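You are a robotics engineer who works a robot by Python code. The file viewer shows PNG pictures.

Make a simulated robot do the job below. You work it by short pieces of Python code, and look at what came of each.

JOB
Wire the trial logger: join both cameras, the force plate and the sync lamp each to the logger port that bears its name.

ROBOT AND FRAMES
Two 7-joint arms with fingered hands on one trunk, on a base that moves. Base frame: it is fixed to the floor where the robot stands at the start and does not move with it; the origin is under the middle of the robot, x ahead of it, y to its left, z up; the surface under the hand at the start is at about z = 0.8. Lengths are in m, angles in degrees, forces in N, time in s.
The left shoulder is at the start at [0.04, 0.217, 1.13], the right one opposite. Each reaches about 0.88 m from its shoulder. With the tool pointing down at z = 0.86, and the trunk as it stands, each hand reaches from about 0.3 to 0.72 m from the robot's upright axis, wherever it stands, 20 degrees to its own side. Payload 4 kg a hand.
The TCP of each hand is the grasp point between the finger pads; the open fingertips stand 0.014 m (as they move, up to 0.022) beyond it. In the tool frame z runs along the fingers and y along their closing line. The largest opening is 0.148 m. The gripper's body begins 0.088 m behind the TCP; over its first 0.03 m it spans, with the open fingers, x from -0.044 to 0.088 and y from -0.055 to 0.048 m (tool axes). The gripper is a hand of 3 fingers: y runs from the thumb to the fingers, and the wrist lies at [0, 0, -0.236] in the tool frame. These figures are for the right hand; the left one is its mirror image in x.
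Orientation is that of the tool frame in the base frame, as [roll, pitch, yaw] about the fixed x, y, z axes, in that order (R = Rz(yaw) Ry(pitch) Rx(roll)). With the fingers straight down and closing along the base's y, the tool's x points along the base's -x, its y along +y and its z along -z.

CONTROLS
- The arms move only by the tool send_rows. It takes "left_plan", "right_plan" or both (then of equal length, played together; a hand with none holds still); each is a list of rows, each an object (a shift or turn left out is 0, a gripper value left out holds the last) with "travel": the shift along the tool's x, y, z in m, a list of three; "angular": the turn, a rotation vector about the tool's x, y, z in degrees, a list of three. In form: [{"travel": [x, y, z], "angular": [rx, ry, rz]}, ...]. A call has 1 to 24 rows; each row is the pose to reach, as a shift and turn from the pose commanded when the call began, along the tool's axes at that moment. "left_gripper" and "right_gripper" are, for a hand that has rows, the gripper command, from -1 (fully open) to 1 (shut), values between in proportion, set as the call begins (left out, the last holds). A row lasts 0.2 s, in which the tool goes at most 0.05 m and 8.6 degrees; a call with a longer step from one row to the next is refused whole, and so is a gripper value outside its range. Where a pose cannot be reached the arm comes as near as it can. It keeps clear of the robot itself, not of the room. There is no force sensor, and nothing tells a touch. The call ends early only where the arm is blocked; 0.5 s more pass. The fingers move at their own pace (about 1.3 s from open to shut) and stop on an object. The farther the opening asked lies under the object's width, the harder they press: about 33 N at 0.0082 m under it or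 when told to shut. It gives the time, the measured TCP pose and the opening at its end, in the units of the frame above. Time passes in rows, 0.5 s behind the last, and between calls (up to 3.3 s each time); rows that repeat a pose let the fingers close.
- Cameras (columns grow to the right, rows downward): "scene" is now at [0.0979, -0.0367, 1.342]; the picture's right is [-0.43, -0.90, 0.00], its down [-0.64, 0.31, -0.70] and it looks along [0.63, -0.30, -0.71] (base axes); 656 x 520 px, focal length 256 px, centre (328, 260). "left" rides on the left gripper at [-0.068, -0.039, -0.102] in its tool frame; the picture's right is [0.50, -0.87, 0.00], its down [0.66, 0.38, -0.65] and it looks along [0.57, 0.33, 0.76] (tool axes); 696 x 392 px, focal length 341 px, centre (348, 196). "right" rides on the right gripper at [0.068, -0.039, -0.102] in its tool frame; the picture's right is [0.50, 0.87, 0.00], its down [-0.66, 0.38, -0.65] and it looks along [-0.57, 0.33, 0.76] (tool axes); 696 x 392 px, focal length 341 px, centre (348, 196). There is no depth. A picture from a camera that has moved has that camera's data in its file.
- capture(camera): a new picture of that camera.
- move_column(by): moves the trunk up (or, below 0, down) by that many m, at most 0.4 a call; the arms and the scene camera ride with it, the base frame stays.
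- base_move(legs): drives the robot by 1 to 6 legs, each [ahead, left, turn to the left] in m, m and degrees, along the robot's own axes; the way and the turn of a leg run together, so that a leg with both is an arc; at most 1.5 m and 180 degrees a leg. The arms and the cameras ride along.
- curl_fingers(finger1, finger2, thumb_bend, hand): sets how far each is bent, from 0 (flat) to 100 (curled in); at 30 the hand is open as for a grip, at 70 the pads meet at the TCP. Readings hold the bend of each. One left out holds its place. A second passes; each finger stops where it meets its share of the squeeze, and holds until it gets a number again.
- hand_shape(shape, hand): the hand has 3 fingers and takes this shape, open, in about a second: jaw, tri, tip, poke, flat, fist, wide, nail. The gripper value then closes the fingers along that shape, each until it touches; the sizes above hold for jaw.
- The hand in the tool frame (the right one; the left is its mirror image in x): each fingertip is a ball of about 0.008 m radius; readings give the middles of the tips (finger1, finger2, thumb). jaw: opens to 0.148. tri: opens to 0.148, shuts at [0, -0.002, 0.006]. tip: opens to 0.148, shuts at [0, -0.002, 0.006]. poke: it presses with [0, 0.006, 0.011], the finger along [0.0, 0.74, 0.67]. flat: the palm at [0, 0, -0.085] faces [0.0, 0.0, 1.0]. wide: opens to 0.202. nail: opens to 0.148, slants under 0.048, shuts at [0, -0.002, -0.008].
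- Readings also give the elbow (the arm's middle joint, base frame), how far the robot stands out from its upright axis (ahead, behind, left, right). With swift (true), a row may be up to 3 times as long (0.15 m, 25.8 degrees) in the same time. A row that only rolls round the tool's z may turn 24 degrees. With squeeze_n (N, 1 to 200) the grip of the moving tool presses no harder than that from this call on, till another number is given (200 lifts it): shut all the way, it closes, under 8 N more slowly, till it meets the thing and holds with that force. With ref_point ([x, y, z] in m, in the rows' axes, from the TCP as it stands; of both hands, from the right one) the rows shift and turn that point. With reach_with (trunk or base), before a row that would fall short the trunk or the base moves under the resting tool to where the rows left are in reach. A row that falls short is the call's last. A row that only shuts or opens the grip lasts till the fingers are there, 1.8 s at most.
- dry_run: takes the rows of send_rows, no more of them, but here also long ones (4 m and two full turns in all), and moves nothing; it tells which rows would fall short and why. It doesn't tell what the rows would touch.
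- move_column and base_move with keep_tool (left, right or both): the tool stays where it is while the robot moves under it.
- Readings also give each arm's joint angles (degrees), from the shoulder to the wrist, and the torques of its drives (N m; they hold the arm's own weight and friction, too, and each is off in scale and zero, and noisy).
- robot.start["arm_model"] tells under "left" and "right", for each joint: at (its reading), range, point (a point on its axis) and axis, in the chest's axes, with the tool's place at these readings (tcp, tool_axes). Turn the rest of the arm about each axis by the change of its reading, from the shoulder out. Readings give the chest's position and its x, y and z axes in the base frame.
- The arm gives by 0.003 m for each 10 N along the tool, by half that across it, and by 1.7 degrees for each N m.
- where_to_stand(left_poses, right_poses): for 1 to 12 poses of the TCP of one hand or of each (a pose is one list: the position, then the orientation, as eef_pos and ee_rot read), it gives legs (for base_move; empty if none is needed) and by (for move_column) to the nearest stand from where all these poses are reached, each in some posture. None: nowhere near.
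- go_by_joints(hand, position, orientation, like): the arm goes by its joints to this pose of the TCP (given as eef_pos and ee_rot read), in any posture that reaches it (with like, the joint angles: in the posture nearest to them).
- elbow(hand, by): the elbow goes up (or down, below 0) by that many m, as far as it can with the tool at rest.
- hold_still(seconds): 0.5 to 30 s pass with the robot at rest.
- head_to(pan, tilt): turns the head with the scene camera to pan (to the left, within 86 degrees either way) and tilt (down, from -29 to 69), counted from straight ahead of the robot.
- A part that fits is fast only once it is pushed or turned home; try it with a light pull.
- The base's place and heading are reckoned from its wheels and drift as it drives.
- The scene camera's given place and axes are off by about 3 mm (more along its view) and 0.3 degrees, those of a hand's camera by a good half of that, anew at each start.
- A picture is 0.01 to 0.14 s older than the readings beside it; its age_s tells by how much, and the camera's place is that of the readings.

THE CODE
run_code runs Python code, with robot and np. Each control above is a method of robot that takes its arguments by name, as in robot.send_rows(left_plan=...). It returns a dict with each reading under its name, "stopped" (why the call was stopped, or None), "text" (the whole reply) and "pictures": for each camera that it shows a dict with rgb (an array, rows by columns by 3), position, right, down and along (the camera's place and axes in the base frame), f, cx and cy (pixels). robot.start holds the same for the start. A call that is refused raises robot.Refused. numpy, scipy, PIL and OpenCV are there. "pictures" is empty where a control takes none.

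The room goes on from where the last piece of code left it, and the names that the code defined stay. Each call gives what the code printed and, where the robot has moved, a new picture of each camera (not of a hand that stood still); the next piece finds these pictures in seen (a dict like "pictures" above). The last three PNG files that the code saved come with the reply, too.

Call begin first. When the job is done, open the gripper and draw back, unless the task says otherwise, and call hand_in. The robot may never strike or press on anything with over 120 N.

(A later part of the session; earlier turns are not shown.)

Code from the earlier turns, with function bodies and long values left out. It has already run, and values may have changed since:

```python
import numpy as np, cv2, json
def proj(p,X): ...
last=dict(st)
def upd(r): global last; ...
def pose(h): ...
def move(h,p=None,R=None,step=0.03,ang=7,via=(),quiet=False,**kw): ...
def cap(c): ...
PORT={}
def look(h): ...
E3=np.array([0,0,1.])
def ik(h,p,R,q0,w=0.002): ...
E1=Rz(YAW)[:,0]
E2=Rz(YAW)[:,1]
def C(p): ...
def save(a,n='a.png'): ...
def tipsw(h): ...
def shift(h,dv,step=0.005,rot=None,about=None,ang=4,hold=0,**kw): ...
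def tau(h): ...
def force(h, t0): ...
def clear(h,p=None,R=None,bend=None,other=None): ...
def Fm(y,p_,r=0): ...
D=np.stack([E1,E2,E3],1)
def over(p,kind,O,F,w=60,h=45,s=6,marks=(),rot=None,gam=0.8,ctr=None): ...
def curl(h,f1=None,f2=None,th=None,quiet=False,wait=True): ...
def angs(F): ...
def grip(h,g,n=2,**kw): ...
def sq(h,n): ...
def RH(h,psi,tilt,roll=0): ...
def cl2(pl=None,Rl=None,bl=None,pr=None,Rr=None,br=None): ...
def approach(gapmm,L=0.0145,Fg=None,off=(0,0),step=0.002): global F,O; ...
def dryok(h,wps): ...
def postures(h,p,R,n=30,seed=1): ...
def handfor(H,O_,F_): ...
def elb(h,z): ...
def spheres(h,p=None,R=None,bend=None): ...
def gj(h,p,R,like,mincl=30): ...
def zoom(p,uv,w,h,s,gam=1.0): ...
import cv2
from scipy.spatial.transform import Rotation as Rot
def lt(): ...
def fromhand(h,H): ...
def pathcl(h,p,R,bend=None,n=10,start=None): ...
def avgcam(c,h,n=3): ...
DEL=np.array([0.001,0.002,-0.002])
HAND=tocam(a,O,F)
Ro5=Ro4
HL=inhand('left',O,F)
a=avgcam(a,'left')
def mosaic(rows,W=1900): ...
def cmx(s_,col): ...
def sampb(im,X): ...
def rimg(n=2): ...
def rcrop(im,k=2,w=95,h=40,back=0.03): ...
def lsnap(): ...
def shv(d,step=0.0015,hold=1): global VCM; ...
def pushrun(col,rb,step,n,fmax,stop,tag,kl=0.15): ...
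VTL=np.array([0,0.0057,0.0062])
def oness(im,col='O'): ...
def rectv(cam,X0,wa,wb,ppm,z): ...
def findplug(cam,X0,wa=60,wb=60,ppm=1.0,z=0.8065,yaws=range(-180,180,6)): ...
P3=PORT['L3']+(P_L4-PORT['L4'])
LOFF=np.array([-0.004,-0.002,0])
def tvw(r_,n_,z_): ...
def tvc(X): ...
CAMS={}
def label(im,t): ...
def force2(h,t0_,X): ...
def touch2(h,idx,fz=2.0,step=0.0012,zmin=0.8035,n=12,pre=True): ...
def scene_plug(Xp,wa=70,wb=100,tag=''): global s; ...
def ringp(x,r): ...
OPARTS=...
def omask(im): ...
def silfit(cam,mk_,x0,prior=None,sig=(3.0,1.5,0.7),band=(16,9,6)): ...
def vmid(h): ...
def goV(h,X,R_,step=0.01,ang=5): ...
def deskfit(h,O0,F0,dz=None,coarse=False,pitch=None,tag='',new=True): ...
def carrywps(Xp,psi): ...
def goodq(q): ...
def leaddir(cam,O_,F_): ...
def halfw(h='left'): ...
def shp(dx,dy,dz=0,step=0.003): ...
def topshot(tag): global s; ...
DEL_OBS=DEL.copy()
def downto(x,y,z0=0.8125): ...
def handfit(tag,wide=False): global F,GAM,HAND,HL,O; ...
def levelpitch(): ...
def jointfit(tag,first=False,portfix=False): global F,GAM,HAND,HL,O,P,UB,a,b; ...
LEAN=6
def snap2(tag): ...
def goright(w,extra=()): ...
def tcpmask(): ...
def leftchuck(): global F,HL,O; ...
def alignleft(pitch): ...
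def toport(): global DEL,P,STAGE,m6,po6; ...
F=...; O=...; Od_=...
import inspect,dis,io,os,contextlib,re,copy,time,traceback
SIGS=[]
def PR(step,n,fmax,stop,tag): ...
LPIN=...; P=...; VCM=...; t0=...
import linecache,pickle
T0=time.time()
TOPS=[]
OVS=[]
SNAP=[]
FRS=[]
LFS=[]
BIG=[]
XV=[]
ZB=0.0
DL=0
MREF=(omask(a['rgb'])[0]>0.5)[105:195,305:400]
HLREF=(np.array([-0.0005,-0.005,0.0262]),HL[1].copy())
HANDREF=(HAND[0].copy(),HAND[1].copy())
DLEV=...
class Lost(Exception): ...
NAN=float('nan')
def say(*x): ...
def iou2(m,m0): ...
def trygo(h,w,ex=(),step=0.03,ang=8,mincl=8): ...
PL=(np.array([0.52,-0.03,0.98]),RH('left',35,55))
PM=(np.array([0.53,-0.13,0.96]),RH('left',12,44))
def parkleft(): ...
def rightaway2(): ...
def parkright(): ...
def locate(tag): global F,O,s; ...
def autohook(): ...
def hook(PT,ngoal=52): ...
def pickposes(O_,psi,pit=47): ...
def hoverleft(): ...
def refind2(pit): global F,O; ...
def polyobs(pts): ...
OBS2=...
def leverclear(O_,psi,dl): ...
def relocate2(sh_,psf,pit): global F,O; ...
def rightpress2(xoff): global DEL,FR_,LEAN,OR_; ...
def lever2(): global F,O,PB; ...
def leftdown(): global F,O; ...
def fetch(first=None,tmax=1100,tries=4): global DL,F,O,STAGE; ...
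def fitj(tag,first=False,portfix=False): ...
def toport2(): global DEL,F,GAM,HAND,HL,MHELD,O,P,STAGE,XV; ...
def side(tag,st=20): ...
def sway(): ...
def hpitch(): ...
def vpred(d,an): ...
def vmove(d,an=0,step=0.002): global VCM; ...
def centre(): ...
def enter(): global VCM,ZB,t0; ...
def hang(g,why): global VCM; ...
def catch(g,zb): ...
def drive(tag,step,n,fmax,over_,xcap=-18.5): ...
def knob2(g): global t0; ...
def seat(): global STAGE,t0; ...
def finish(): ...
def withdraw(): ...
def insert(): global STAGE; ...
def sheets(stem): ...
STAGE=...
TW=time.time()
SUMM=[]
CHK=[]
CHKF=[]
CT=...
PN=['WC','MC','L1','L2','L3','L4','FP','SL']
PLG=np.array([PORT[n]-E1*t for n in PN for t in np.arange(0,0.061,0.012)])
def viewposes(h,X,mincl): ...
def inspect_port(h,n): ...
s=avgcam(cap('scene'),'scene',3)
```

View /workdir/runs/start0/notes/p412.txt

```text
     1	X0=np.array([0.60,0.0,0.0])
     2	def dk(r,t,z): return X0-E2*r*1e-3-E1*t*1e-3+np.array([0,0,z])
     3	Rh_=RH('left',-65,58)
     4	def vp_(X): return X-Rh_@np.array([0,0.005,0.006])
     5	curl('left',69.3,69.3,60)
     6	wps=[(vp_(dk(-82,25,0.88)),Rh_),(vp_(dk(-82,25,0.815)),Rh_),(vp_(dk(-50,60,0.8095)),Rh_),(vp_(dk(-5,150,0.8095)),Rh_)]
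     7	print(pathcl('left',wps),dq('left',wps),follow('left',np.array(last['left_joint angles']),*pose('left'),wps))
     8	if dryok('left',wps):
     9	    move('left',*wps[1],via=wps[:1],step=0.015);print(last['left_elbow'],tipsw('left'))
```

View /workdir/runs/start0/notes/rest1.txt

```text
     1	# which (piece 903)
     2	def which(h,p,R,bend):
     3	    S=spheres(h,p,R,bend);o={}
     4	    for n,o_,lo,hi in BXS:
     5	        X=(S[:,:3]-o_)@D;dd=np.linalg.norm(np.maximum(np.maximum(lo-X,X-hi),0),axis=1)-S[:,3]
     6	        if dd.min()<0.012: o[n]=[(int(k),round(dd[k]*1e3)) for k in np.argsort(dd)[:3]]
     7	    return o
     8	# pv (piece 885)
     9	def pv(steps,fmax=14,show=4):
    10	    ims=[]
    11	    for d in steps:
    12	        shift('left',D@np.array(d)*1e-3,step=0.0015,hold=1);F_=force('left',t0)
    13	        print('vee',np.round((vee()-P)@D*1e3,1),'F',np.round(F_,1),np.round(np.array(last['left_fingertips'])[1:]*1e3,1).tolist());ims.append(frv())
    14	        if np.linalg.norm(F_)>fmax or last.get('stopped'): break
    15	    save(np.hstack(ims[-show:]),'a.png')
    16	# frv (piece 885)
    17	def frv():
    18	    l=C(look('left'));r=dict(b);r['rgb']=cap('right')['rgb']
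    19	    A=zoom(l,(340,125),56,62,4,gam=0.7);B=zoom(r,proj(r,P-E1*0.028-E3*0.004),75,45,3,gam=0.7)[::-1,::-1][:,:448]
    20	    return np.vstack([A,B])
    21	# vee (piece 884)
    22	def vee(): return tipsw('left')[1:].mean(0)
    23	# tovee (piece 884)
    24	def tovee(d,step=0.003): shift('left',P+D@np.array(d)*1e-3-vee(),step=step)
    25	# allsol (piece 881)
    26	def allsol(ca,pa_,cb,pb_):
    27	    pa_=np.array(pa_,float);A_=np.vstack([np.linspace(u,v,30) for u,v in zip(pa_[:-1],pa_[1:])]);RA=[ray(ca,*u) for u in A_]
    28	    for u in pb_:
    29	        o2,d2=ray(cb,*u);E=[];Xs=[]
    30	        for o1,d1 in RA:
    31	            t=np.linalg.lstsq(np.stack([d1,-d2],1),o2-o1,rcond=None)[0];X1=o1+d1*t[0];X2=o2+d2*t[1];E.append(np.linalg.norm(X1-X2));Xs.append((X1+X2)/2)
    32	        E=np.array(E);ks=[k for k in range(len(E)) if E[k]<0.002 and E[k]==E[max(0,k-8):k+9].min()]
    33	        print(np.round(u),[(np.round((Xs[k]-P)@D*1e3).tolist(),round(E[k]*1e3,1)) for k in ks])
    34	# Rf1 (piece 880)
    35	def Rf1(pitch,roll=0):
    36	    z=D@np.array([np.cos(np.radians(pitch)),0,-np.sin(np.radians(pitch))]);up=D@np.array([np.sin(np.radians(pitch)),0,np.cos(np.radians(pitch))]);lf=E2
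    37	    u=up*np.cos(np.radians(roll))+lf*np.sin(np.radians(roll))   # f1 direction
    38	    w=np.cross(z,u)
    39	    A=np.stack([[-.866,.5,0],[0,0,1],np.cross([0,0,1],[-.866,.5,0])],1)
    40	    return orth(np.stack([u,z,w],1)@np.linalg.inv(A))
    41	# frk3 (piece 875)
    42	def frk3():
    43	    l=C(look('left'));r=dict(b);r['rgb']=cap('right')['rgb']
    44	    A=zoom(l,(352,105),56,56,4,gam=0.7);B=zoom(r,proj(r,P-E1*0.034),112,62,2,gam=0.7)[::-1,::-1][:,:448]
    45	    return np.vstack([A,B])
    46	# pk3 (piece 875)
    47	def pk3(steps,fmax=14,show=4):
    48	    ims=[]
    49	    for d in steps:
    50	        shift('left',D@np.array(d)*1e-3,step=0.0015,hold=1);F_=force('left',t0)
    51	        print('knob',np.round((knob()-P)@D*1e3,1),'F',np.round(F_,1),'depth',depth3());ims.append(frk3())
    52	        if np.linalg.norm(F_)>fmax or last.get('stopped'): break
    53	    save(np.hstack(ims[-show:]),'a.png')
    54	# depth3 (piece 865)
    55	def depth3(n=2,L=9.8):
    56	    im=np.mean([cap('right')['rgb'].astype(np.float32) for _ in range(n)],0)
    57	    gs=np.arange(-14,2.0,0.05); vals=[]
    58	    for z_ in (-1.5,0,1.5):
    59	        U=np.array([proj(b,P+E1*g_*1e-3-E2*0.0077+E3*z_*1e-3) for g_ in gs])-0.5
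    60	        s_=cv2.remap(im,U[:,0].astype(np.float32)[None],U[:,1].astype(np.float32)[None],cv2.INTER_LINEAR)[0].max(1)
    61	        k0=int(np.argmin(np.convolve(s_[:200],np.ones(20)/20,'valid')))+10
    62	        lo=s_[k0]
    63	        k_=next((k for k in range(k0,len(s_)) if s_[k]>lo+28),len(s_)-1)
    64	        vals.append(gs[k_])
    65	    return round(float(np.median(vals))+L,1)
    66	# pu3 (piece 865)
    67	def pu3(steps,fmax=8,c=(355,115),show=4):
    68	    ims=[]
    69	    for d_ in steps:
    70	        shift('left',D@np.array(d_,float)*1e-3,step=0.0015,hold=1);ims.append(frame5(c));F_=force('left',t0)
    71	        print('depth',depth3(),'F',np.round(F_,1),np.round(np.array(last['left_fingertips'])[1:]*1e3,1).tolist())
    72	        if np.linalg.norm(F_)>fmax or last.get('stopped'): break
    73	    save(np.hstack(ims[-show:]),'a.png')
    74	# idpx (piece 858)
    75	def idpx(c,u):
    76	    # inverse of dpx
    77	    x0=0 if c=='a' else DU['off']
    78	    u0=dpx(x0+10,10)[1];u1=dpx(x0+110,110)[1]
    79	    return (x0+10+(u[0]-u0[0])/(u1[0]-u0[0])*100,10+(u[1]-u0[1])/(u1[1]-u0[1])*100)
    80	# boxcl (piece 855)
    81	def boxcl(S):
    82	    m=1
    83	    for n,o,lo,hi in BXS:
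    84	        X=(S[:,:3]-o)@D
    85	        m=min(m,(np.linalg.norm(np.maximum(np.maximum(lo-X,X-hi),0),axis=1)-S[:,3]).min())
    86	    return m
    87	# sfit (piece 853)
    88	def sfit(cam,pts,wo=0.15,wa=0.03):
    89	    global O,F,HL,HAND
    90	    a0=angs(F);O0=O.copy()
    91	    def res(x):
    92	        O_=O0+x[:3]*1e-3;F_=Fm(*x[3:])
    93	        return np.concatenate([proj(cam,O_+F_@(np.array(X)*1e-3))-np.array(u) for u,X in pts]+[x[:3]*wo,(x[3:]-a0)*wa])
    94	    s=least_squares(res,np.r_[0,0,0,a0]);x=s.x;O=O0+x[:3]*1e-3;F=Fm(*x[3:]);HL=inhand('left',O,F);HAND=tocam(cam,O,F)
    95	    print('res',np.round(s.fun[:-6],1),'dO',np.round(x[:3]@D,1),'ypr',np.round(x[3:],1));print('left tips',np.round((tipsw('left')-O)@F*1e3,1).tolist())
    96	# zp (piece 853)
    97	zp=lambda x,y,c=(365,160),w=80,h=70,s=6:(c[0]-w+x/s,c[1]-h+y/s)
    98	# dpinch (piece 832)
    99	def dpinch(O_,F_,back=0.023,t=16,rho=22.5,m=(0.0057,-0.006,0.007)):
   100	    R_=F_@jawrel(t)@Rz(rho);return O_-F_[:,0]*back-R_@np.array(m),R_
   101	# rt (piece 829)
   102	def rt(): print('   R',last['right_bend'],np.round((tipsw('right')[:2]+DEL-O)@Fm(yw,0,0)*1e3,1).tolist(),np.round(force('right',t0r),1))
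   103	# two2 (piece 829)
   104	def two2(): 
   105	    l_=C(look('left'));r_=C(look('right'));return np.vstack([zoom(l_,proj(l_,O-F[:,0]*0.01),45,45,4,gam=0.6),zoom(r_,(368,150),60,55,3,gam=0.55)])
   106	# tipz (piece 828)
   107	def tipz(p,R,bd):
   108	    r_=np.interp(bd,[60,63,65,66,67,68,69,70],[26.5,21,17.3,15.3,13.4,11.6,10,8])*1e-3
   109	    return p+np.array([[r_*0.866,r_*0.5,0.006],[-r_*0.866,r_*0.5,0.006]])@R.T
   110	# farfrom (piece 826)
   111	def farfrom(p,R):
   112	    S=spheres('left',p,R,(45,45,45));return (np.linalg.norm(S[:,None,:3]-SRp[None,:,:3],axis=2)-S[:,None,3]-SRp[None,:,3]).min()
   113	# tP (piece 815)
   114	def tP(): print('   tips/port',np.round((tipsw('left')-P)@D*1e3,1).tolist(),last['left_bend'])
   115	# frame5 (piece 807)
   116	def frame5(c=(340,140)):
   117	    l_=C(look('left')); r_=dict(b); r_['rgb']=cap('right')['rgb']
   118	    A_=zoom(l_,c,40,56,5,gam=0.8)
   119	    B_=zoom(r_,proj(r_,P-E1*0.007),40,30,5,gam=0.6)[::-1,::-1]
   120	    return np.vstack([A_,B_])
   121	# pu (piece 807)
   122	def pu(steps,fmax=8,c=(340,140),show=4):
   123	    ims=[]
   124	    for d_ in steps:
   125	        shift('left',D@np.array(d_,float)*1e-3,step=0.0015,hold=1);ims.append(frame5(c));F_=force('left',t0)
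   126	        print('F',np.round(F_,1),np.round(np.array(last['left_fingertips'])*1e3,1).tolist())
   127	        if np.linalg.norm(F_)>fmax or last.get('stopped'): break
   128	    save(np.hstack(ims[-show:]),'a.png')
   129	# side (piece 784)
   130	def side(c=None,w=60,h=50,k=4):
   131	    global b
   132	    b=dict(b);b['rgb']=cap('right')['rgb'];return zoom(b,proj(b,rl(P,-8,0,30) if c is None else c),w,h,k,gam=0.6)[::-1,::-1]
   133	# rep (piece 783)
   134	def rep():
   135	    p_,R_=handfor(HL,P-E1*0.0055,D);print('z in D',np.round(R_[:,2]@D,2),'y',np.round(R_[:,1]@D,2),clear('left',p_,R_))
   136	# bfit (piece 783)
   137	def bfit(bp,pts,wd=0.15):
   138	    global O,F,P,b,DEL,HAND,HL,BX
   139	    a0=angs(F);O0=O.copy()
   140	    S=[(dpx(*t[:2]),t[2]) for t in bp];U=[(dpx(*t[:2]),np.array(t[2])*1e-3,t[3] if len(t)>3 else 1) for t in pts]
   141	    def X_(k,x):
   142	        if k[0]=='c': return np.array([0,k[1]*(0.036+x[12]*1e-3),0.029+x[13]*1e-3])
   143	        return np.array([0,k[0]*0.0067,k[1]*0.00295])
   144	    def res(x):
   145	        cs={'a':a,'b':shifted(b,x[:3]*1e-3)};P_=P+x[3:6]*1e-3;O_=O0+x[6:9]*1e-3;F_=Fm(*x[9:12]);r=[]
   146	        for (c,u),k in S: r.append(proj(cs[c],P_+D@X_(k,x))-u)
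   147	        for (c,u),X,w_ in U: r.append(w_*(proj(cs[c],O_+F_@X)-u))
   148	        r+=[x[:3]*wd,x[3:6]*0.05,x[6:9]*0.05,(x[9:12]-a0)*0.05,x[12:]*0.5];return np.concatenate(r)
   149	    s=least_squares(res,np.r_[np.zeros(9),a0,0,0]);x=s.x
   150	    DEL=DEL+x[:3]*1e-3;b=shifted(b,x[:3]*1e-3);P=P+x[3:6]*1e-3;O=O0+x[6:9]*1e-3;F=Fm(*x[9:12]);HAND=tocam(a,O,F);HL=inhand('left',O,F);BX=x[12:]
   151	    print('res',np.round(s.fun[:-14],1),'\nd',np.round(x[:3],1),'dP',np.round(x[3:6]@D,1),'dO',np.round(x[6:9]@D,1),'ypr',np.round(x[9:12],1),'box',np.round(x[12:],1),'tip rel port',np.round((O+F[:,0]*0.0095-P)@D*1e3,1))
   152	    print('left tips',np.round((tipsw('left')-O)@F*1e3,1).tolist())
   153	# obs3 (piece 779)
   154	def obs3(P_,SL_,starts,zmin=0.862,mincl=12,it=1500,seed=0,wel=1.0,azr=(68,82),h='right'):
   155	    rng=np.random.default_rng(seed);c,M=CAMT[h];M=orth(M);T=P_-E1*0.008;out=[]
   156	    def ev(p,R,bend):
   157	        cp=p+R@c;v=cp-T;d=np.linalg.norm(v);v=v/d;x=(R@M).T@(-v)
   158	        if x[2]<0.3: return 1e9,None
   159	        u=np.array([348,196])+341*x[:2]/x[2]; vD=v@D
   160	        el=np.degrees(np.arcsin(vD[2]));az=np.degrees(np.arctan2(-vD[1],-vD[0]))
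   161	        pen=max(0,80-u[0],u[0]-616,55-u[1],u[1]-335)*3+max(0,az-azr[1],azr[0]-az)*10
   162	        S=spheres(h,p,R,bend)
   163	        t=np.clip((S[:36,:3]-cp)@(-v),0,d);occ=((np.linalg.norm(S[:36,:3]-cp+np.outer(t,v),axis=1)-0.012)/np.maximum(t,0.03)).min()*d
   164	        pen+=max(0,0.02-occ)*2e4
   165	        o=(np.linalg.norm(S[:,None,:3]-SL_[None,:,:3],axis=2)-S[:,None,3]-SL_[None,:,3]).min()
   166	        cl=min(boxcl(S),(S[:,2]-S[:,3]).min()-zmin+mincl*1e-3,o)
   167	        pen+=max(0,mincl*1e-3-cl)*2e4
   168	        return d*x[2]*1000+wel*max(el,8)+pen,(d,az,el,u,cl,occ)
   169	    for p,R,bend in starts:
   170	        s,e=ev(p,R,bend)
   171	        for k in range(it):
   172	            sc_=1.0 if k<it*0.6 else 0.4
   173	            p2=p+rng.normal(size=3)*0.005*sc_;R2=Rot.from_rotvec(rng.normal(size=3)*0.04*sc_).as_matrix()@R;s2,e2=ev(p2,R2,bend)
   174	            if s2<s: s,e,p,R=s2,e2,p2,R2
   175	        q_,er,m_=ik(h,p,R,np.array(last[h+'_joint angles']))
   176	        print(round(s),np.round(p,3),bend,'d %.3f az %d el %d'%e[:3],np.round(e[3]),'cl %.0f'%(e[4]*1e3),'z',np.round(R[:,2]@D,2),np.round(q_),round(er,3),round(m_))
   177	        out.append((p,R,bend,q_))
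   178	    return out
   179	# pitched (piece 779)
   180	def pitched(H,dp):
   181	    R_=np.eye(3);O_,F_=H;ax=(np.array(last['left_fingertips'])[0]+np.array(last['left_fingertips'])[2])/2
   182	    Q=Rot.from_rotvec(-F_[:,1]*np.radians(dp)).as_matrix();return ax+Q@(O_-ax),Q@F_
   183	# sview (piece 774)
   184	def sview(c=(300,275),w=110,h=60,k=7):
   185	    global s
   186	    s=cap('scene');return zoom(s,c,w,h,k,gam=0.7)
   187	# lview (piece 772)
   188	def lview(w=110,h=90,s_=3):
   189	    global a
   190	    a=C(look('left'));return zoom(a,(352,160),w,h,s_,gam=0.7)
   191	# leadtri (piece 755)
   192	def leadtri(ca,pa_,cb,pb_):
   193	    pb_=np.array(pb_,float);out=[]
   194	    pa_=np.array(pa_,float);A_=np.vstack([np.linspace(u,v,30) for u,v in zip(pa_[:-1],pa_[1:])])
   195	    RA=[ray(ca,*u) for u in A_]
   196	    for u in pb_:
   197	        o2,d2=ray(cb,*u);best=None
   198	        for o1,d1 in RA:
   199	            t=np.linalg.lstsq(np.stack([d1,-d2],1),o2-o1,rcond=None)[0];X1=o1+d1*t[0];X2=o2+d2*t[1];e=np.linalg.norm(X1-X2)
   200	            if best is None or e<best[0]: best=(e,(X1+X2)/2)
   201	        out.append(best[1]);print(np.round((best[1]-O)@F*1e3,1),round(best[0]*1e3,1))
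   202	    return np.array(out)
   203	# ldcl (piece 755)
   204	def ldcl(p,R,bend):
   205	    S=spheres('left',p,R,bend)[:36];d=np.linalg.norm(S[:,None,:3]-LDs[None,:,:3],axis=2)-S[:,None,3]-0.002
   206	    return [round(d[i*12:(i+1)*12].min()*1e3,1) for i in range(3)]
   207	# rl (piece 746)
   208	rl=lambda P_,*d:P_+D@np.array(d,float)*1e-3
   209	# chain (piece 746)
   210	def chain(pts,r,step=0.008):
   211	    pts=np.array(pts);o=[]
   212	    for p1,p2 in zip(pts[:-1],pts[1:]):
   213	        n=max(1,int(np.linalg.norm(p2-p1)/step));o+=[np.r_[p1+(p2-p1)*k/n,r] for k in range(n+1)]
   214	    return np.array(o)
   215	# vp2 (piece 745)
   216	def vp2(h,T,bend,dmax=0.22,n=6000,mincl=20,maxrot=50,seed=0,box=(250,450,30,170),cond=None,top=4):
   217	    rng=np.random.default_rng(seed);c,M=CAMT[h];M=orth(M);p0,Ra=pose(h);res=[]
   218	    for k in range(n):
   219	        R=Rot.from_rotvec(rng.normal(size=3)*np.radians(maxrot)/2).as_matrix()@Ra
   220	        u=np.array([rng.uniform(*box[:2]),rng.uniform(*box[2:])]);d=rng.uniform(0.15,dmax)
   221	        x=np.r_[(u-[348,196])/341,1];x=x/np.linalg.norm(x);cp=T-R@M@x*d;p=cp-R@c
   222	        v=(cp-T)@D/d
   223	        if cond is not None and not cond(v,p,R): continue
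   224	        cl=clear(h,p,R,bend)
   225	        if min(cl.values())<mincl: continue
   226	        rot=np.degrees(np.linalg.norm(Rot.from_matrix(R@Ra.T).as_rotvec()))
   227	        res.append((rot+d*500,p,R,u,cl,v,d,rot))
   228	    res.sort(key=lambda r:r[0])
   229	    for r_ in res[:top]: print(round(r_[7]),'d %.3f'%r_[6],np.round(r_[1],3),np.round(r_[3]),r_[4],np.round(r_[5],2))
   230	    return res[:top]
   231	# frk2 (piece 728)
   232	def frk2():
   233	    l=C(look('left'));r=dict(b);r['rgb']=cap('right')['rgb']
   234	    A=zoom(l,(366,118),56,50,4,gam=0.8);B=zoom(r,proj(r,P-E1*0.028),75,42,3,gam=0.7)[::-1,::-1][:,:448]
   235	    return np.vstack([A,B])
   236	# pk2 (piece 728)
   237	def pk2(steps,fmax=14,show=4,col='P'):
   238	    ims=[]
   239	    for d in steps:
   240	        shift('left',D@np.array(d)*1e-3,step=0.0015,hold=1);F_=force('left',t0)
   241	        print('knob',np.round((knob()-P)@D*1e3,1),'F',np.round(F_,1),'depth',depth2(col));ims.append(frk2())
   242	        if np.linalg.norm(F_)>fmax or last.get('stopped'): break
   243	    save(np.hstack(ims[-show:]),'a.png')
   244	# axpose (piece 723)
   245	def axpose(d,R): return P+D@np.array(d,float)*1e-3-R@np.array([0,0,0.006])
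   246	# rims2 (piece 718)
   247	def rims2():
   248	    la=C(look('left')); ia=np.mean([cap('left')['rgb'].astype(np.float32) for _ in range(2)],0)
   249	    v=(la['position']-P)@D
   250	    print('  top',rim1(la,ia,(0,2.4),(0,1),(1,0),(3.5,0,-3.5),half=3.6),'right',rim1(la,ia,(-6.2,0.5),(-1,0),(0,1),(0,),half=3.6),'slopes',np.round(v[1:]/-v[0],2))
   251	
```

View /workdir/runs/start0/notes/logC.txt

```text
     1	## SL right seen from -38 0.18 [17 s]
     2	## FP right seen from -38 0.18 [32 s]
     3	## L4 right seen from -38 0.18 [48 s]
     4	## right parked [ 0.436 -0.603  1.018] {'desk': 160, 'bulb': 175, 'other': 403} [57 s]
     5	g -1 width 0.1477 bend [30.0, 30.0, 30.0] tips [[70.8, 41.3, 6.0], [-71.2, 41.2, 5.7], [-0.2, -81.2, 6.5]]
     6	## L3 left seen from 38 0.18 [81 s]
     7	## L2 left seen from 38 0.18 [97 s]
     8	## L1 left seen from 38 0.18 [113 s]
     9	## MC left seen from 0 0.18 [131 s]
    10	## WC left seen from -20 0.18 [147 s]
    11	## left parked [0.439 0.16  1.029] {'desk': 165, 'WChead': 223, 'other': 570} [153 s]
    12	g -1 width 0.1482 bend [30.0, 30.0, 30.0] tips [[-71.5, 41.1, 5.2], [71.1, 41.4, 6.0], [-0.1, -81.7, 5.3]]
    13	
```

View /workdir/runs/start0/notes/p404.txt

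```text
     1	pk([(-0.7,1.5,3),(-0.5,1.5,3),(-0.3,1,3),(0,0.5,3)],fmax=10)
```

View /workdir/runs/start0/notes/p405.txt

```text
     1	F=D.copy();O=P-E1*0.0045;lookp()
```

View /workdir/runs/start0/notes/p406.txt

```text
     1	pk([(0.3,2,-0.6),(1.3,0,0),(1.3,0,0),(1.3,0,0),(1.3,0,0),(1.3,0,0)],fmax=15)
```

View /workdir/runs/start0/notes/p407.txt

```text
     1	pk([(1.0,0,0)]*5,fmax=18)
```

View /workdir/runs/start0/notes/p409.txt

```text
     1	p_,R_=pose('right');cp=C(look('right'))['position'];d_=(cp-P)@D;print(np.round(d_*1e3))
     2	tgt=p_+E1*(-0.006-d_[0])+E3*0.004
     3	print(pathcl('right',[(tgt,R_)]))
     4	if safe('right',tgt,R_,step=0.01,mincl=10):
     5	    cr=C(look('right'));print(np.round((cr['position']-P)@D*1e3));save(zm(cr,proj(cr,P-E1*0.008),w=45,s=9,g=1.4))
```

View /workdir/runs/start0/notes/p410.txt

```text
     1	p_,R_=pose('right');print(safe('right',p_+np.array([-0.10,-0.12,0.06]),R_,via=[(p_+np.array([-0.05,-0.04,0.05]),R_)],step=0.02))
     2	p_,R_=pose('left');print(safe('left',p_+np.array([-0.02,0.02,0.04]),R_,step=0.02))
     3	curl('left',45,45,45,quiet=True)
     4	cl=C(look('left'));save(topview(cl,np.array([0.64,0.05,0.8]),0.16,0.12,4.0,z=0.808))
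```

View /workdir/runs/start0/notes/p729.txt

```text
     1	pk2([(-1.5,0,0),(0,0,-2.5),(1.5,0,0),(1,0,0)],fmax=6); shutil.copy('a.png','b.png')
     2	pk2([(0,2,1.7),(0,2,1.7),(0,2,1.7),(0,1.5,1.2)],fmax=9)
     3	
```

View /workdir/runs/start0/notes/p731.txt

```text
     1	pk2([(0.8,0.6,1.0)]+[(1,0,0)]*9,fmax=22)
     2	
```

View /workdir/runs/start0/notes/p884.txt

```text
     1	curl('left',56,70.5,70)
     2	def vee(): return tipsw('left')[1:].mean(0)
     3	def tovee(d,step=0.003): shift('left',P+D@np.array(d)*1e-3-vee(),step=step)
     4	print(np.round((tipsw('left')-P)@D*1e3,1),clear('left'))
     5	t0=tau('left')
     6	tovee((-62,-0.5,-17.5))
     7	print(np.round((tipsw('left')-P)@D*1e3,1),clear('left'),np.round(force('left',t0),1))
     8	a=C(look('left'));b=dict(b);b['rgb']=cap('right')['rgb']
     9	duo('U',O,F,wa=68,wb=96,marks=list(tipsw('left')),ctr=P-E1*0.04-E3*0.008)
```

View /workdir/runs/start0/notes/p885.txt

```text
     1	def frv():
     2	    l=C(look('left'));r=dict(b);r['rgb']=cap('right')['rgb']
     3	    A=zoom(l,(340,125),56,62,4,gam=0.7);B=zoom(r,proj(r,P-E1*0.028-E3*0.004),75,45,3,gam=0.7)[::-1,::-1][:,:448]
     4	    return np.vstack([A,B])
     5	def pv(steps,fmax=14,show=4):
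     6	    ims=[]
     7	    for d in steps:
     8	        shift('left',D@np.array(d)*1e-3,step=0.0015,hold=1);F_=force('left',t0)
     9	        print('vee',np.round((vee()-P)@D*1e3,1),'F',np.round(F_,1),np.round(np.array(last['left_fingertips'])[1:]*1e3,1).tolist());ims.append(frv())
    10	        if np.linalg.norm(F_)>fmax or last.get('stopped'): break
    11	    save(np.hstack(ims[-show:]),'a.png')
    12	pv([(3,-0.5,0.3),(2.5,-0.3,0.3),(2,0,0.3),(1.5,0,0.3)],fmax=4)
```

View /workdir/runs/start0/notes/p887.txt

```text
     1	pv([(1.0,-0.3,-0.8),(1.0,0,0),(1.0,0,0.3)],fmax=5.5)
```

View /workdir/runs/start0/notes/p888.txt

```text
     1	pv([(-2.5,0,0),(-3,0,0)],fmax=6)
     2	vt=np.array(last['left_fingertips'])[1:].mean(0)
     3	for pt in (17,24,30,36,42):
     4	    R_=Rf1(pt,1);p_=P+D@np.array([-47,-1,-26])*1e-3-R_@vt;p2=P+D@np.array([-45,0,0])*1e-3-R_@vt
     5	    S=spheres('left',p_,R_);k=int(np.argmin(S[:,2]-S[:,3]))
     6	    print(pt,clear('left',p_,R_),k,clear('left',p2,R_),np.round(ik('left',p_,R_,np.array(last['left_joint angles']))[0]))
     7	a=C(look('left'));b=dict(b);b['rgb']=cap('right')['rgb']
     8	F=Fm(2,26,0);O=P-F[:,0]*0.0078-E3*0.001
     9	duo('U',O,F,wa=68,wb=96,marks=list(tipsw('left')),ctr=P-E1*0.03-E3*0.012)
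```

```python
TW=time.time();SUMM=[];OVS=[];LFS=[];REF=CHK[6].copy();CHK2=[REF]
def pmask(im):
    im=im.astype(np.float32);R_,G_,B_=im[...,0],im[...,1],im[...,2]
    m=(np.clip((((R_+B_)/2-G_)/np.maximum(B_,40)-0.14)/0.1,0,1)*(B_>R_-5)).astype(np.float32)
    teal=((G_-R_)/np.maximum(G_,30)>0.26).astype(np.uint8)
    return m,~((cv2.dilate(teal,np.ones((5,5),np.uint8))>0)&(m<0.9))
UPARTS=[np.array([[x_,y_,z_] for x_ in(-0.2,-27.8) for y_ in(-7.8,7.8) for z_ in(-3.8,3.8)])*1e-3,np.vstack([ringp(-27,3.5),ringp(-38,2.5)])]
OMC=PORT['MC']+D@np.array([-0.0032,0.0012,0.0])
def pfit(O0,tag):
    global omask,OPARTS
    om,op=omask,OPARTS;cam=C(look('left'))
    try:
        omask,OPARTS=pmask,UPARTS
        x,q=silfit(cam,lambda x:(O0+D@x[:3]*1e-3,D),np.zeros(3),prior=lambda x:x[:3]*np.array([1.5,1.0,3.0]),sig=(4.5,1.8,0.7),band=(20,10,6))
    except Exception: print(traceback.format_exc()[-300:]);x,q=np.zeros(3),(0,1,0,0)
    finally: omask,OPARTS=om,op
    O_=O0+D@x*1e-3;ok=bool(q[0]>0.8 and q[1]<0.25 and q[2]>300 and np.abs(x).max()<7)
    try: OVS.append(label(over(cam,'U',O_,D,w=79,h=70,s=3,rot=False,marks=tipsw('left'),ctr=O_-E1*0.025),tag))
    except Exception: pass
    say('fit',tag,np.round(x,1),q,ok);return (O_ if ok else O0),ok
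def knobp(): return tipsw('left').mean(0)
def tohover():
    grip('left',1.0,n=8,squeeze_n=33);cv=np.array([0,0,0.006]);p0,R0_=pose('left')
    for rnd in range(2):
        for pt in(14,20,10,26):
            R_=RH('left',0,pt);at=lambda x_,z_:(OMC+D@np.array([x_,0,z_])*1e-3-R_@cv,R_)
            mid_=(OMC-E1*0.15+E3*0.13,RH('left',0,45));pre=[(p0-E1*0.05+E3*0.02,R0_)] if (p0-OMC)@E1>-0.12 else []
            for w in(pre+[mid_,at(-90,55)],pre+[PL,PM,(OMC-E1*0.13+E3*0.09-E2*0.06,RH('left',0,25)),at(-90,55)]):
                if trygo('left',w,[at(-66,1),at(-28,1)],step=0.025,ang=6,mincl=12):
                    if last['left_elbow'][2]<0.98: elb('left',1.06)
                    say('hover',pt,last['left_joint angles'],last['left_elbow']);return
        if rnd==0: elb('left',1.17)
    R_=RH('left',0,16);hi=OMC-E1*0.14+E3*0.12
    for t in sorted([t for t in postures('left',hi,R_) if t[2][2]>0.99],key=lambda t:-t[1])[:3]:
        if gj('left',hi,R_,t[0],mincl=30) and trygo('left',[(OMC+D@np.array([-0.09,0,0.055])-R_@cv,R_)],[(OMC+D@np.array([-0.028,0,0.001])-R_@cv,R_)],step=0.02,mincl=12): return
    assert False,'no hover'
def press(tag,fmax,xcap,xslow):
    t0_=tau('left');lat=np.zeros(2);out=[];fm=0
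    for i in range(36):
        r=shv(np.r_[2.0 if VCM[0]<xslow else 1.3,lat]);F_=force('left',t0_);f=-F_[0];fm=max(fm,f)
        lat=np.clip(0.15*np.sign(F_[1:])*np.maximum(np.abs(F_[1:])-2.5,0),-0.5,0.5);out.append('(%.0f F%.0f,%.0f,%.0f)'%(VCM[0],f,F_[1],F_[2]))
        if r.get('stopped') or f>fmax or np.linalg.norm(F_[1:])>10 or VCM[0]>xcap: break
    say(tag,' '.join(out),np.round(VCM,1));lsnap();return fm
def pushmc(mode,fmax,dz):
    global VCM
    tohover();shift('left',OMC+D@np.array([-0.072,0,0.015])-knobp(),step=0.008,hold=1);O_,ok1=pfit(OMC,'high')
    if mode=='knob':
        shift('left',O_+D@np.array([-0.064,0,0.002])-knobp(),step=0.004,hold=1);O_,ok2=pfit(O_,'level')
        VCM=(knobp()-O_)@D*1e3;shv([0,-VCM[1],dz-VCM[2]]);fm=press('knob',fmax,-25,-54)
        shv([-24,0,1],step=0.004);shv([-8,0,45],step=0.008)
    else:
        curl('left',64,64,60,quiet=True);p_,R_=pose('left');VCM=(p_+R_@VTL-O_)@D*1e3
        shv([0,0,18-VCM[2]],step=0.005);shv([-39.5-VCM[0],-VCM[1],0],step=0.005);shv([0,0,dz-VCM[2]],step=0.003)
        sq('left',25);curl('left',68.3,68.3,63,quiet=True);lsnap();fm=press('vee',fmax,-19,-99)
        shv([-min(12,0.6*max(fm,3)),0,0],step=0.003);curl('left',63,63,60,quiet=True);shv([-10,0,3],step=0.004);shv([-8,0,45],step=0.008)
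    return fm
AXI=np.array([0.245,-0.97])
def frontedge(im,off):
    m=pmask(im)[0];ss=np.arange(60,190,0.5);pr=[]
    for l_ in(-40,-20,0,20,40):
        U=(np.array([297.,276])+off+np.outer(ss,AXI)+np.array([0.96,0.27])*l_).astype(np.float32)
        pr.append(cv2.remap(m,U[:,0][None].copy(),U[:,1][None].copy(),cv2.INTER_LINEAR)[0])
    pr=np.mean(pr,0);assert pr[:20].mean()>0.6;return float(ss[np.argmax(pr<0.45)])
def mcview(tag):
    X=PORT['MC'];c0,M=CT['left'];v=M@np.array([0,(62-196)/341.2,1.]);v/=np.linalg.norm(v);d=-E1*0.13+E3;d=d/np.linalg.norm(d)
    ax=np.cross(v,-d);base=Rot.from_rotvec(ax/np.linalg.norm(ax)*np.arccos(np.clip(v@-d,-1,1))).as_matrix();cand=[]
    for ro in range(0,360,15):
        R_=Rot.from_rotvec(d*np.radians(ro)).as_matrix()@base;p_=X+d*0.18-R_@c0;Cm=R_@M
        cam=dict(position=p_+R_@c0,right=Cm[:,0],down=Cm[:,1],along=Cm[:,2],f=341.2,cx=348,cy=196);e=proj(cam,X)-proj(cam,X-E1*0.028)
        cand.append((float(e@AXI/np.linalg.norm(e)),p_,R_))
    _,p_,R_=max(cand,key=lambda t:t[0]);curl('left',66,66,66,quiet=True);p0,R0_=pose('left');w0=(p0-E1*0.03+E3*0.05,R0_);w1=(p_-E1*0.05+E3*0.03,R_)
    if not any(trygo('left',w,step=0.018,ang=6,mincl=12) for w in([w0,w1,(p_,R_)],[w0,PL,w1,(p_,R_)])):
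        trygo('left',[w0,(OMC-E1*0.15+E3*0.13,RH('left',0,55))],step=0.02,ang=6,mincl=12)
        if inspect_port('left','MC'): CHK2.append(CHK[-1])
        return NAN
    c=avgcam(C(look('left')),'left',3);im=zoom(c,proj(c,X-E1*0.016),62,55,5,gam=0.8);mv=NAN
    try:
        gr=lambda i:cv2.GaussianBlur(i[...,0].astype(np.float32),(0,0),2.5)-cv2.GaussianBlur(i[...,0].astype(np.float32),(0,0),12)
        A,B=gr(REF),gr(im);offs=[]
        for x0,x1,y0,y1 in((110,235,24,125),(425,570,95,200)):
            ya=max(0,y0-40);xa=x0-40;S=cv2.matchTemplate(np.ascontiguousarray(B[ya:y1+40,xa:x1+40]),np.ascontiguousarray(A[y0:y1,x0:x1]),cv2.TM_CCOEFF_NORMED)
            i,j=np.unravel_index(S.argmax(),S.shape);offs.append((j+xa-x0,i+ya-y0,float(S.max())))
        offs=np.array(offs);off=(offs[:,:2]*offs[:,2:]).sum(0)/offs[:,2].sum();mv=(frontedge(im,off)-frontedge(REF,np.zeros(2)))/10.2;say('view',tag,np.round(offs,2).tolist(),'moved in by %.2f mm'%mv)
    except Exception: say('measure failed',traceback.format_exc()[-300:])
    CHK2.append(label(im,'%s %.1f'%(tag,mv)));return mv
with open('notes/logD.txt','w',buffering=1) as LOGF:
    with contextlib.redirect_stdout(LOGF):
        try:
            fm_=pushmc('knob',21,1.5);mv_=mcview('after 1')
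            if not mv_>0.7 and (np.isfinite(mv_) or fm_<17):
                fm2_=pushmc('knob',27,-0.5) if fm_>=17 else pushmc('vee',22,0.0);mv_=mcview('after 2')
                if np.isfinite(mv_) and mv_<=0.7 and fm_>=17: pushmc('vee',24,0.0);mv_=mcview('after 3')
        except Exception: say('ERROR',traceback.format_exc()[-700:])
        try:
            if tipsw('left')[:,2].min()<0.862:
                if last['left_bend'][2]<66: curl('left',63,63,60,quiet=True)
                shift('left',-E1*0.025,step=0.004);shift('left',-E1*0.008+E3*0.05,step=0.008)
            p0_,R0_=pose('left');w0_=(p0_-E1*0.08+E3*0.04,R0_)
            if p0_[0]>0.5 and not any(trygo('left',[w0_,e_],step=0.025,ang=6,mincl=10) for e_ in((np.array([0.44,0.16,1.03]),R0_),(np.array([0.48,0.10,1.02]),RH('left',10,55)),PL)):
                shift('left',-E1*0.08+E3*0.07,step=0.02)
        except Exception: say('ERROR parking',traceback.format_exc()[-500:])
        try:
            c_=clear('left',bend=(30,30,30));say('parked',np.round(pose('left')[0],3),c_)
            if min(c_.values())>5: grip('left',-1,n=8)
        except Exception: say('ERROR opening',traceback.format_exc()[-500:])
upd(robot.hold_still(seconds=3))
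s=avgcam(cap('scene'),'scene',3)
try: save(mosaic([OVS[:4],LFS[:4]]),'D_fit.png')
except Exception: pass
save(zoom(s,(275,265),185,95,5,gam=0.85),'D_scene.png');save(mosaic([CHK2[:3],CHK2[3:]]),'D_mc.png')
print('\n'.join(SUMM)[-7000:]); print(last['left_bend'], last['right_bend'], pose('left')[0], pose('right')[0], 'wall', round(time.time()-TW))
```

```text
## hover 14 [73.0, 74.5, -98.5, 119.1, -1.2, -54.7, -61.8] [0.2106, 0.2532, 1.0594] [21 s]
## fit high [-0.5 -1.5 -0.1] (1.0, 0.02, 1156, 0.1) True [30 s]
## fit level [ 0.3 -0.   0.2] (1.0, 0.04, 1290, 0.4) True [37 s]
## knob (-62 F3,-0,0) (-60 F2,-0,1) (-58 F2,0,1) (-56 F3,-0,0) (-54 F2,-0,1) (-52 F4,-0,1) (-51 F2,-1,1) (-50 F2,-0,0) (-48 F5,0,1) (-47 F3,-0,1) (-46 F4,-0,1) (-45 F7,0,2) (-43 F7,0,1) (-42 F10,0,2) (-41 F12,1,0) (-39 F15,1,1) (-38 F17,1,2) (-37 F19,1,2) (-35 F20,0,2) (-34 F25,2,2) [-34.2   0.    1.5] [90 s]
## view after 1 [[18.0, 18.0, 0.92], [13.0, 14.0, 0.9]] moved in by 0.74 mm [122 s]
## parked [0.44  0.157 1.029] {'desk': 174, 'WChead': 233, 'other': 635} [128 s]
[30.0, 30.0, 31.0] [30.0, 30.0, 30.0] [0.4397 0.1572 1.0286] [ 0.4365 -0.6015  1.0177] wall 143
at 4892 s; pictures: scene, left, D_fit.png, D_scene.png, D_mc.png
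```

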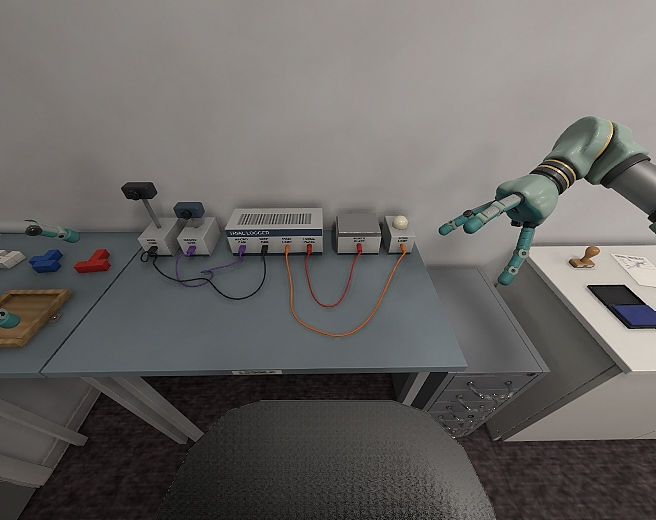

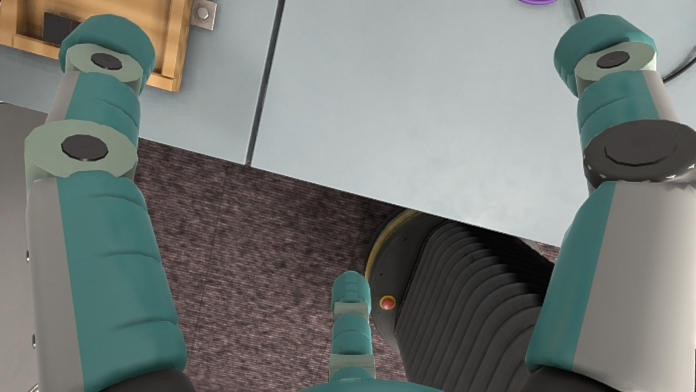

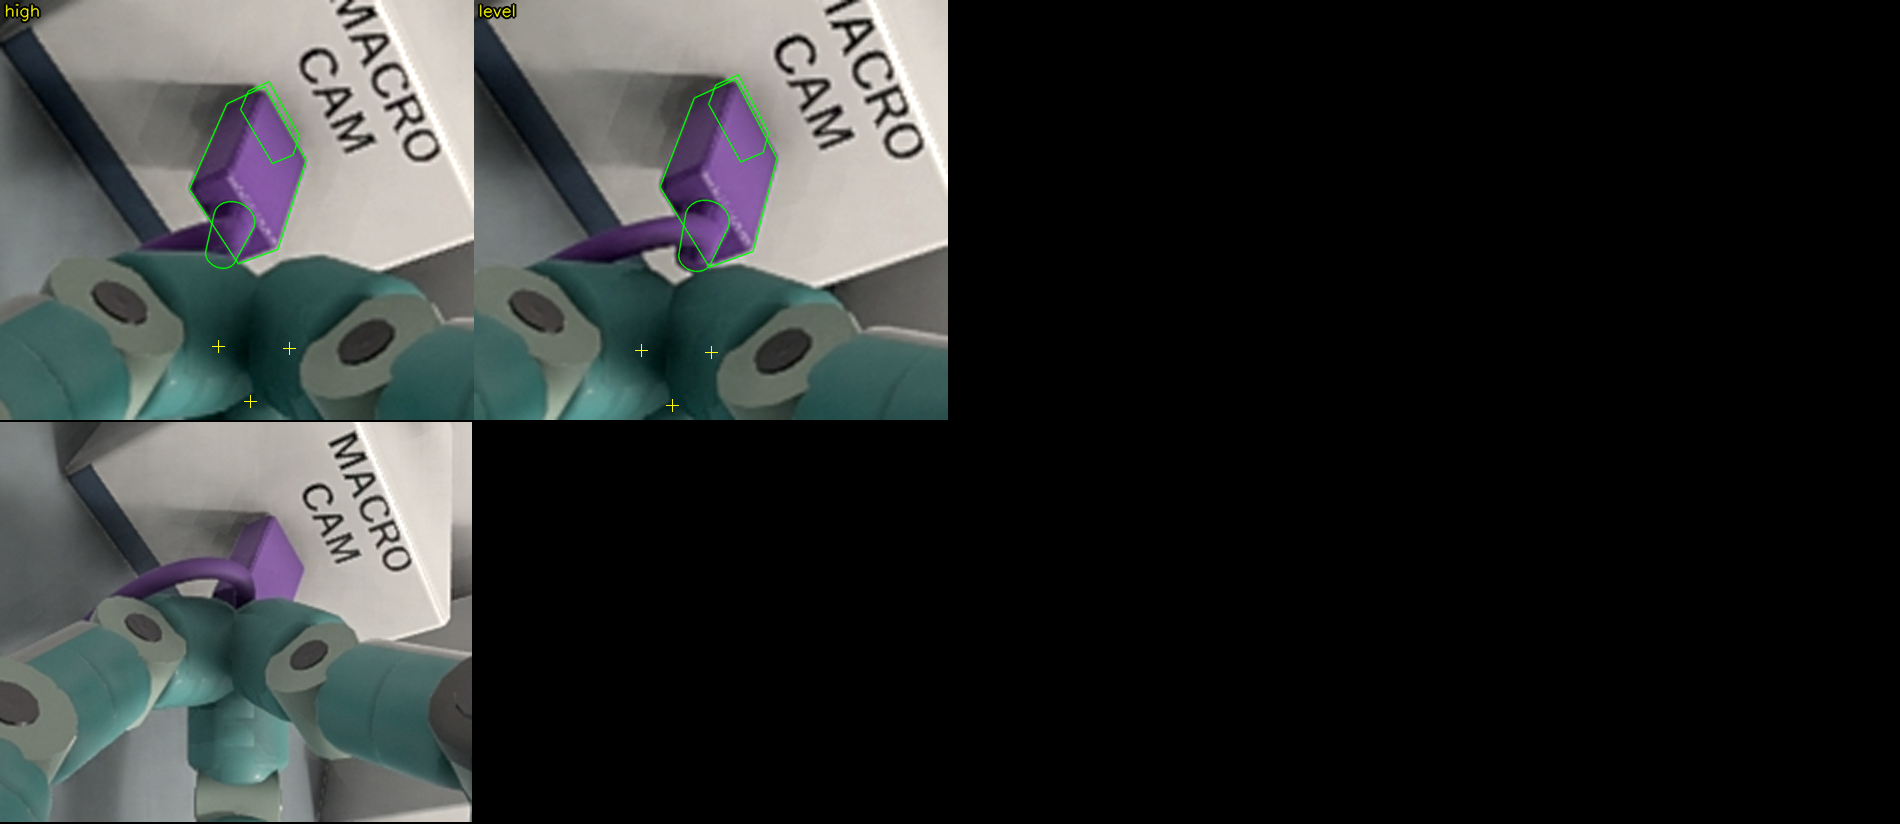

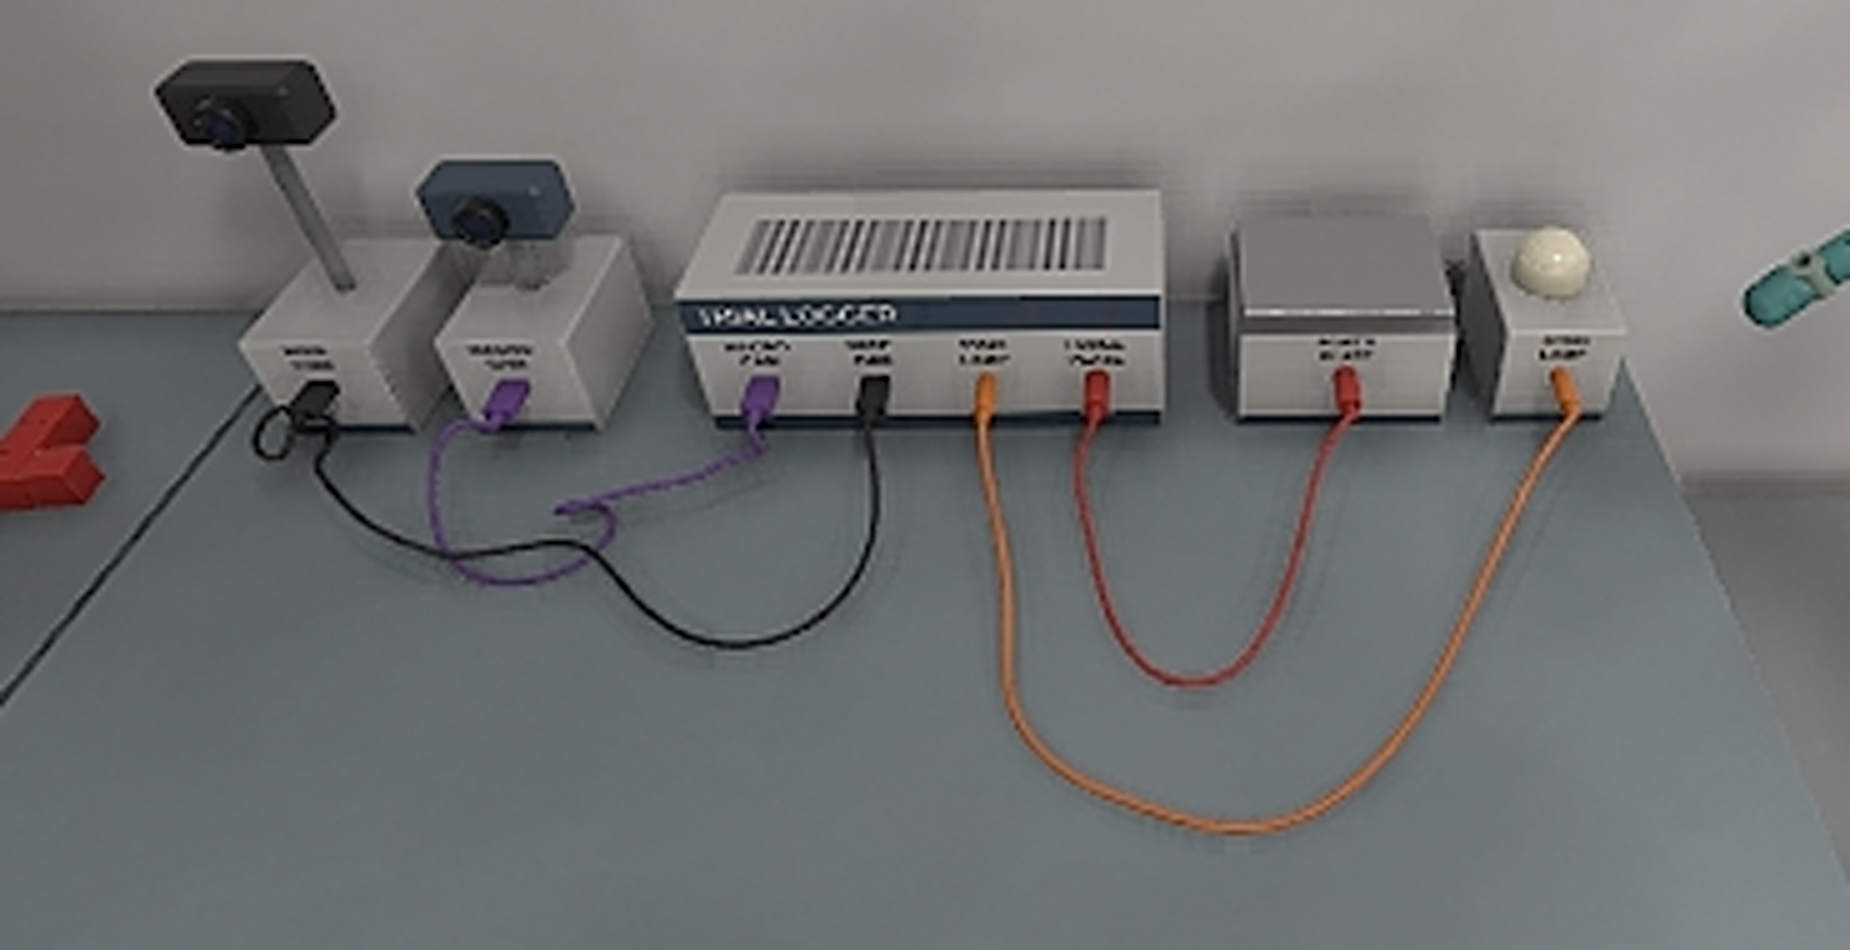

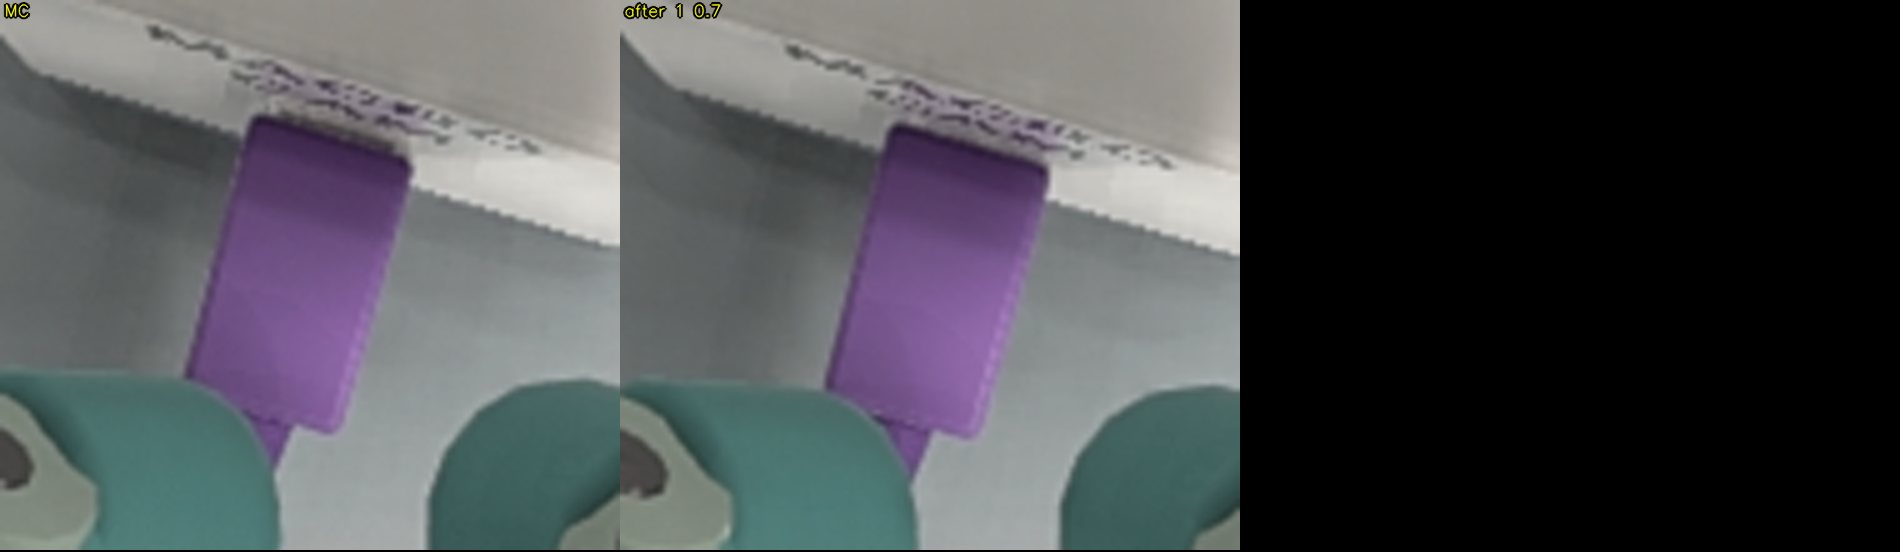

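Request:
hand_in()

```text
Handed in.
```

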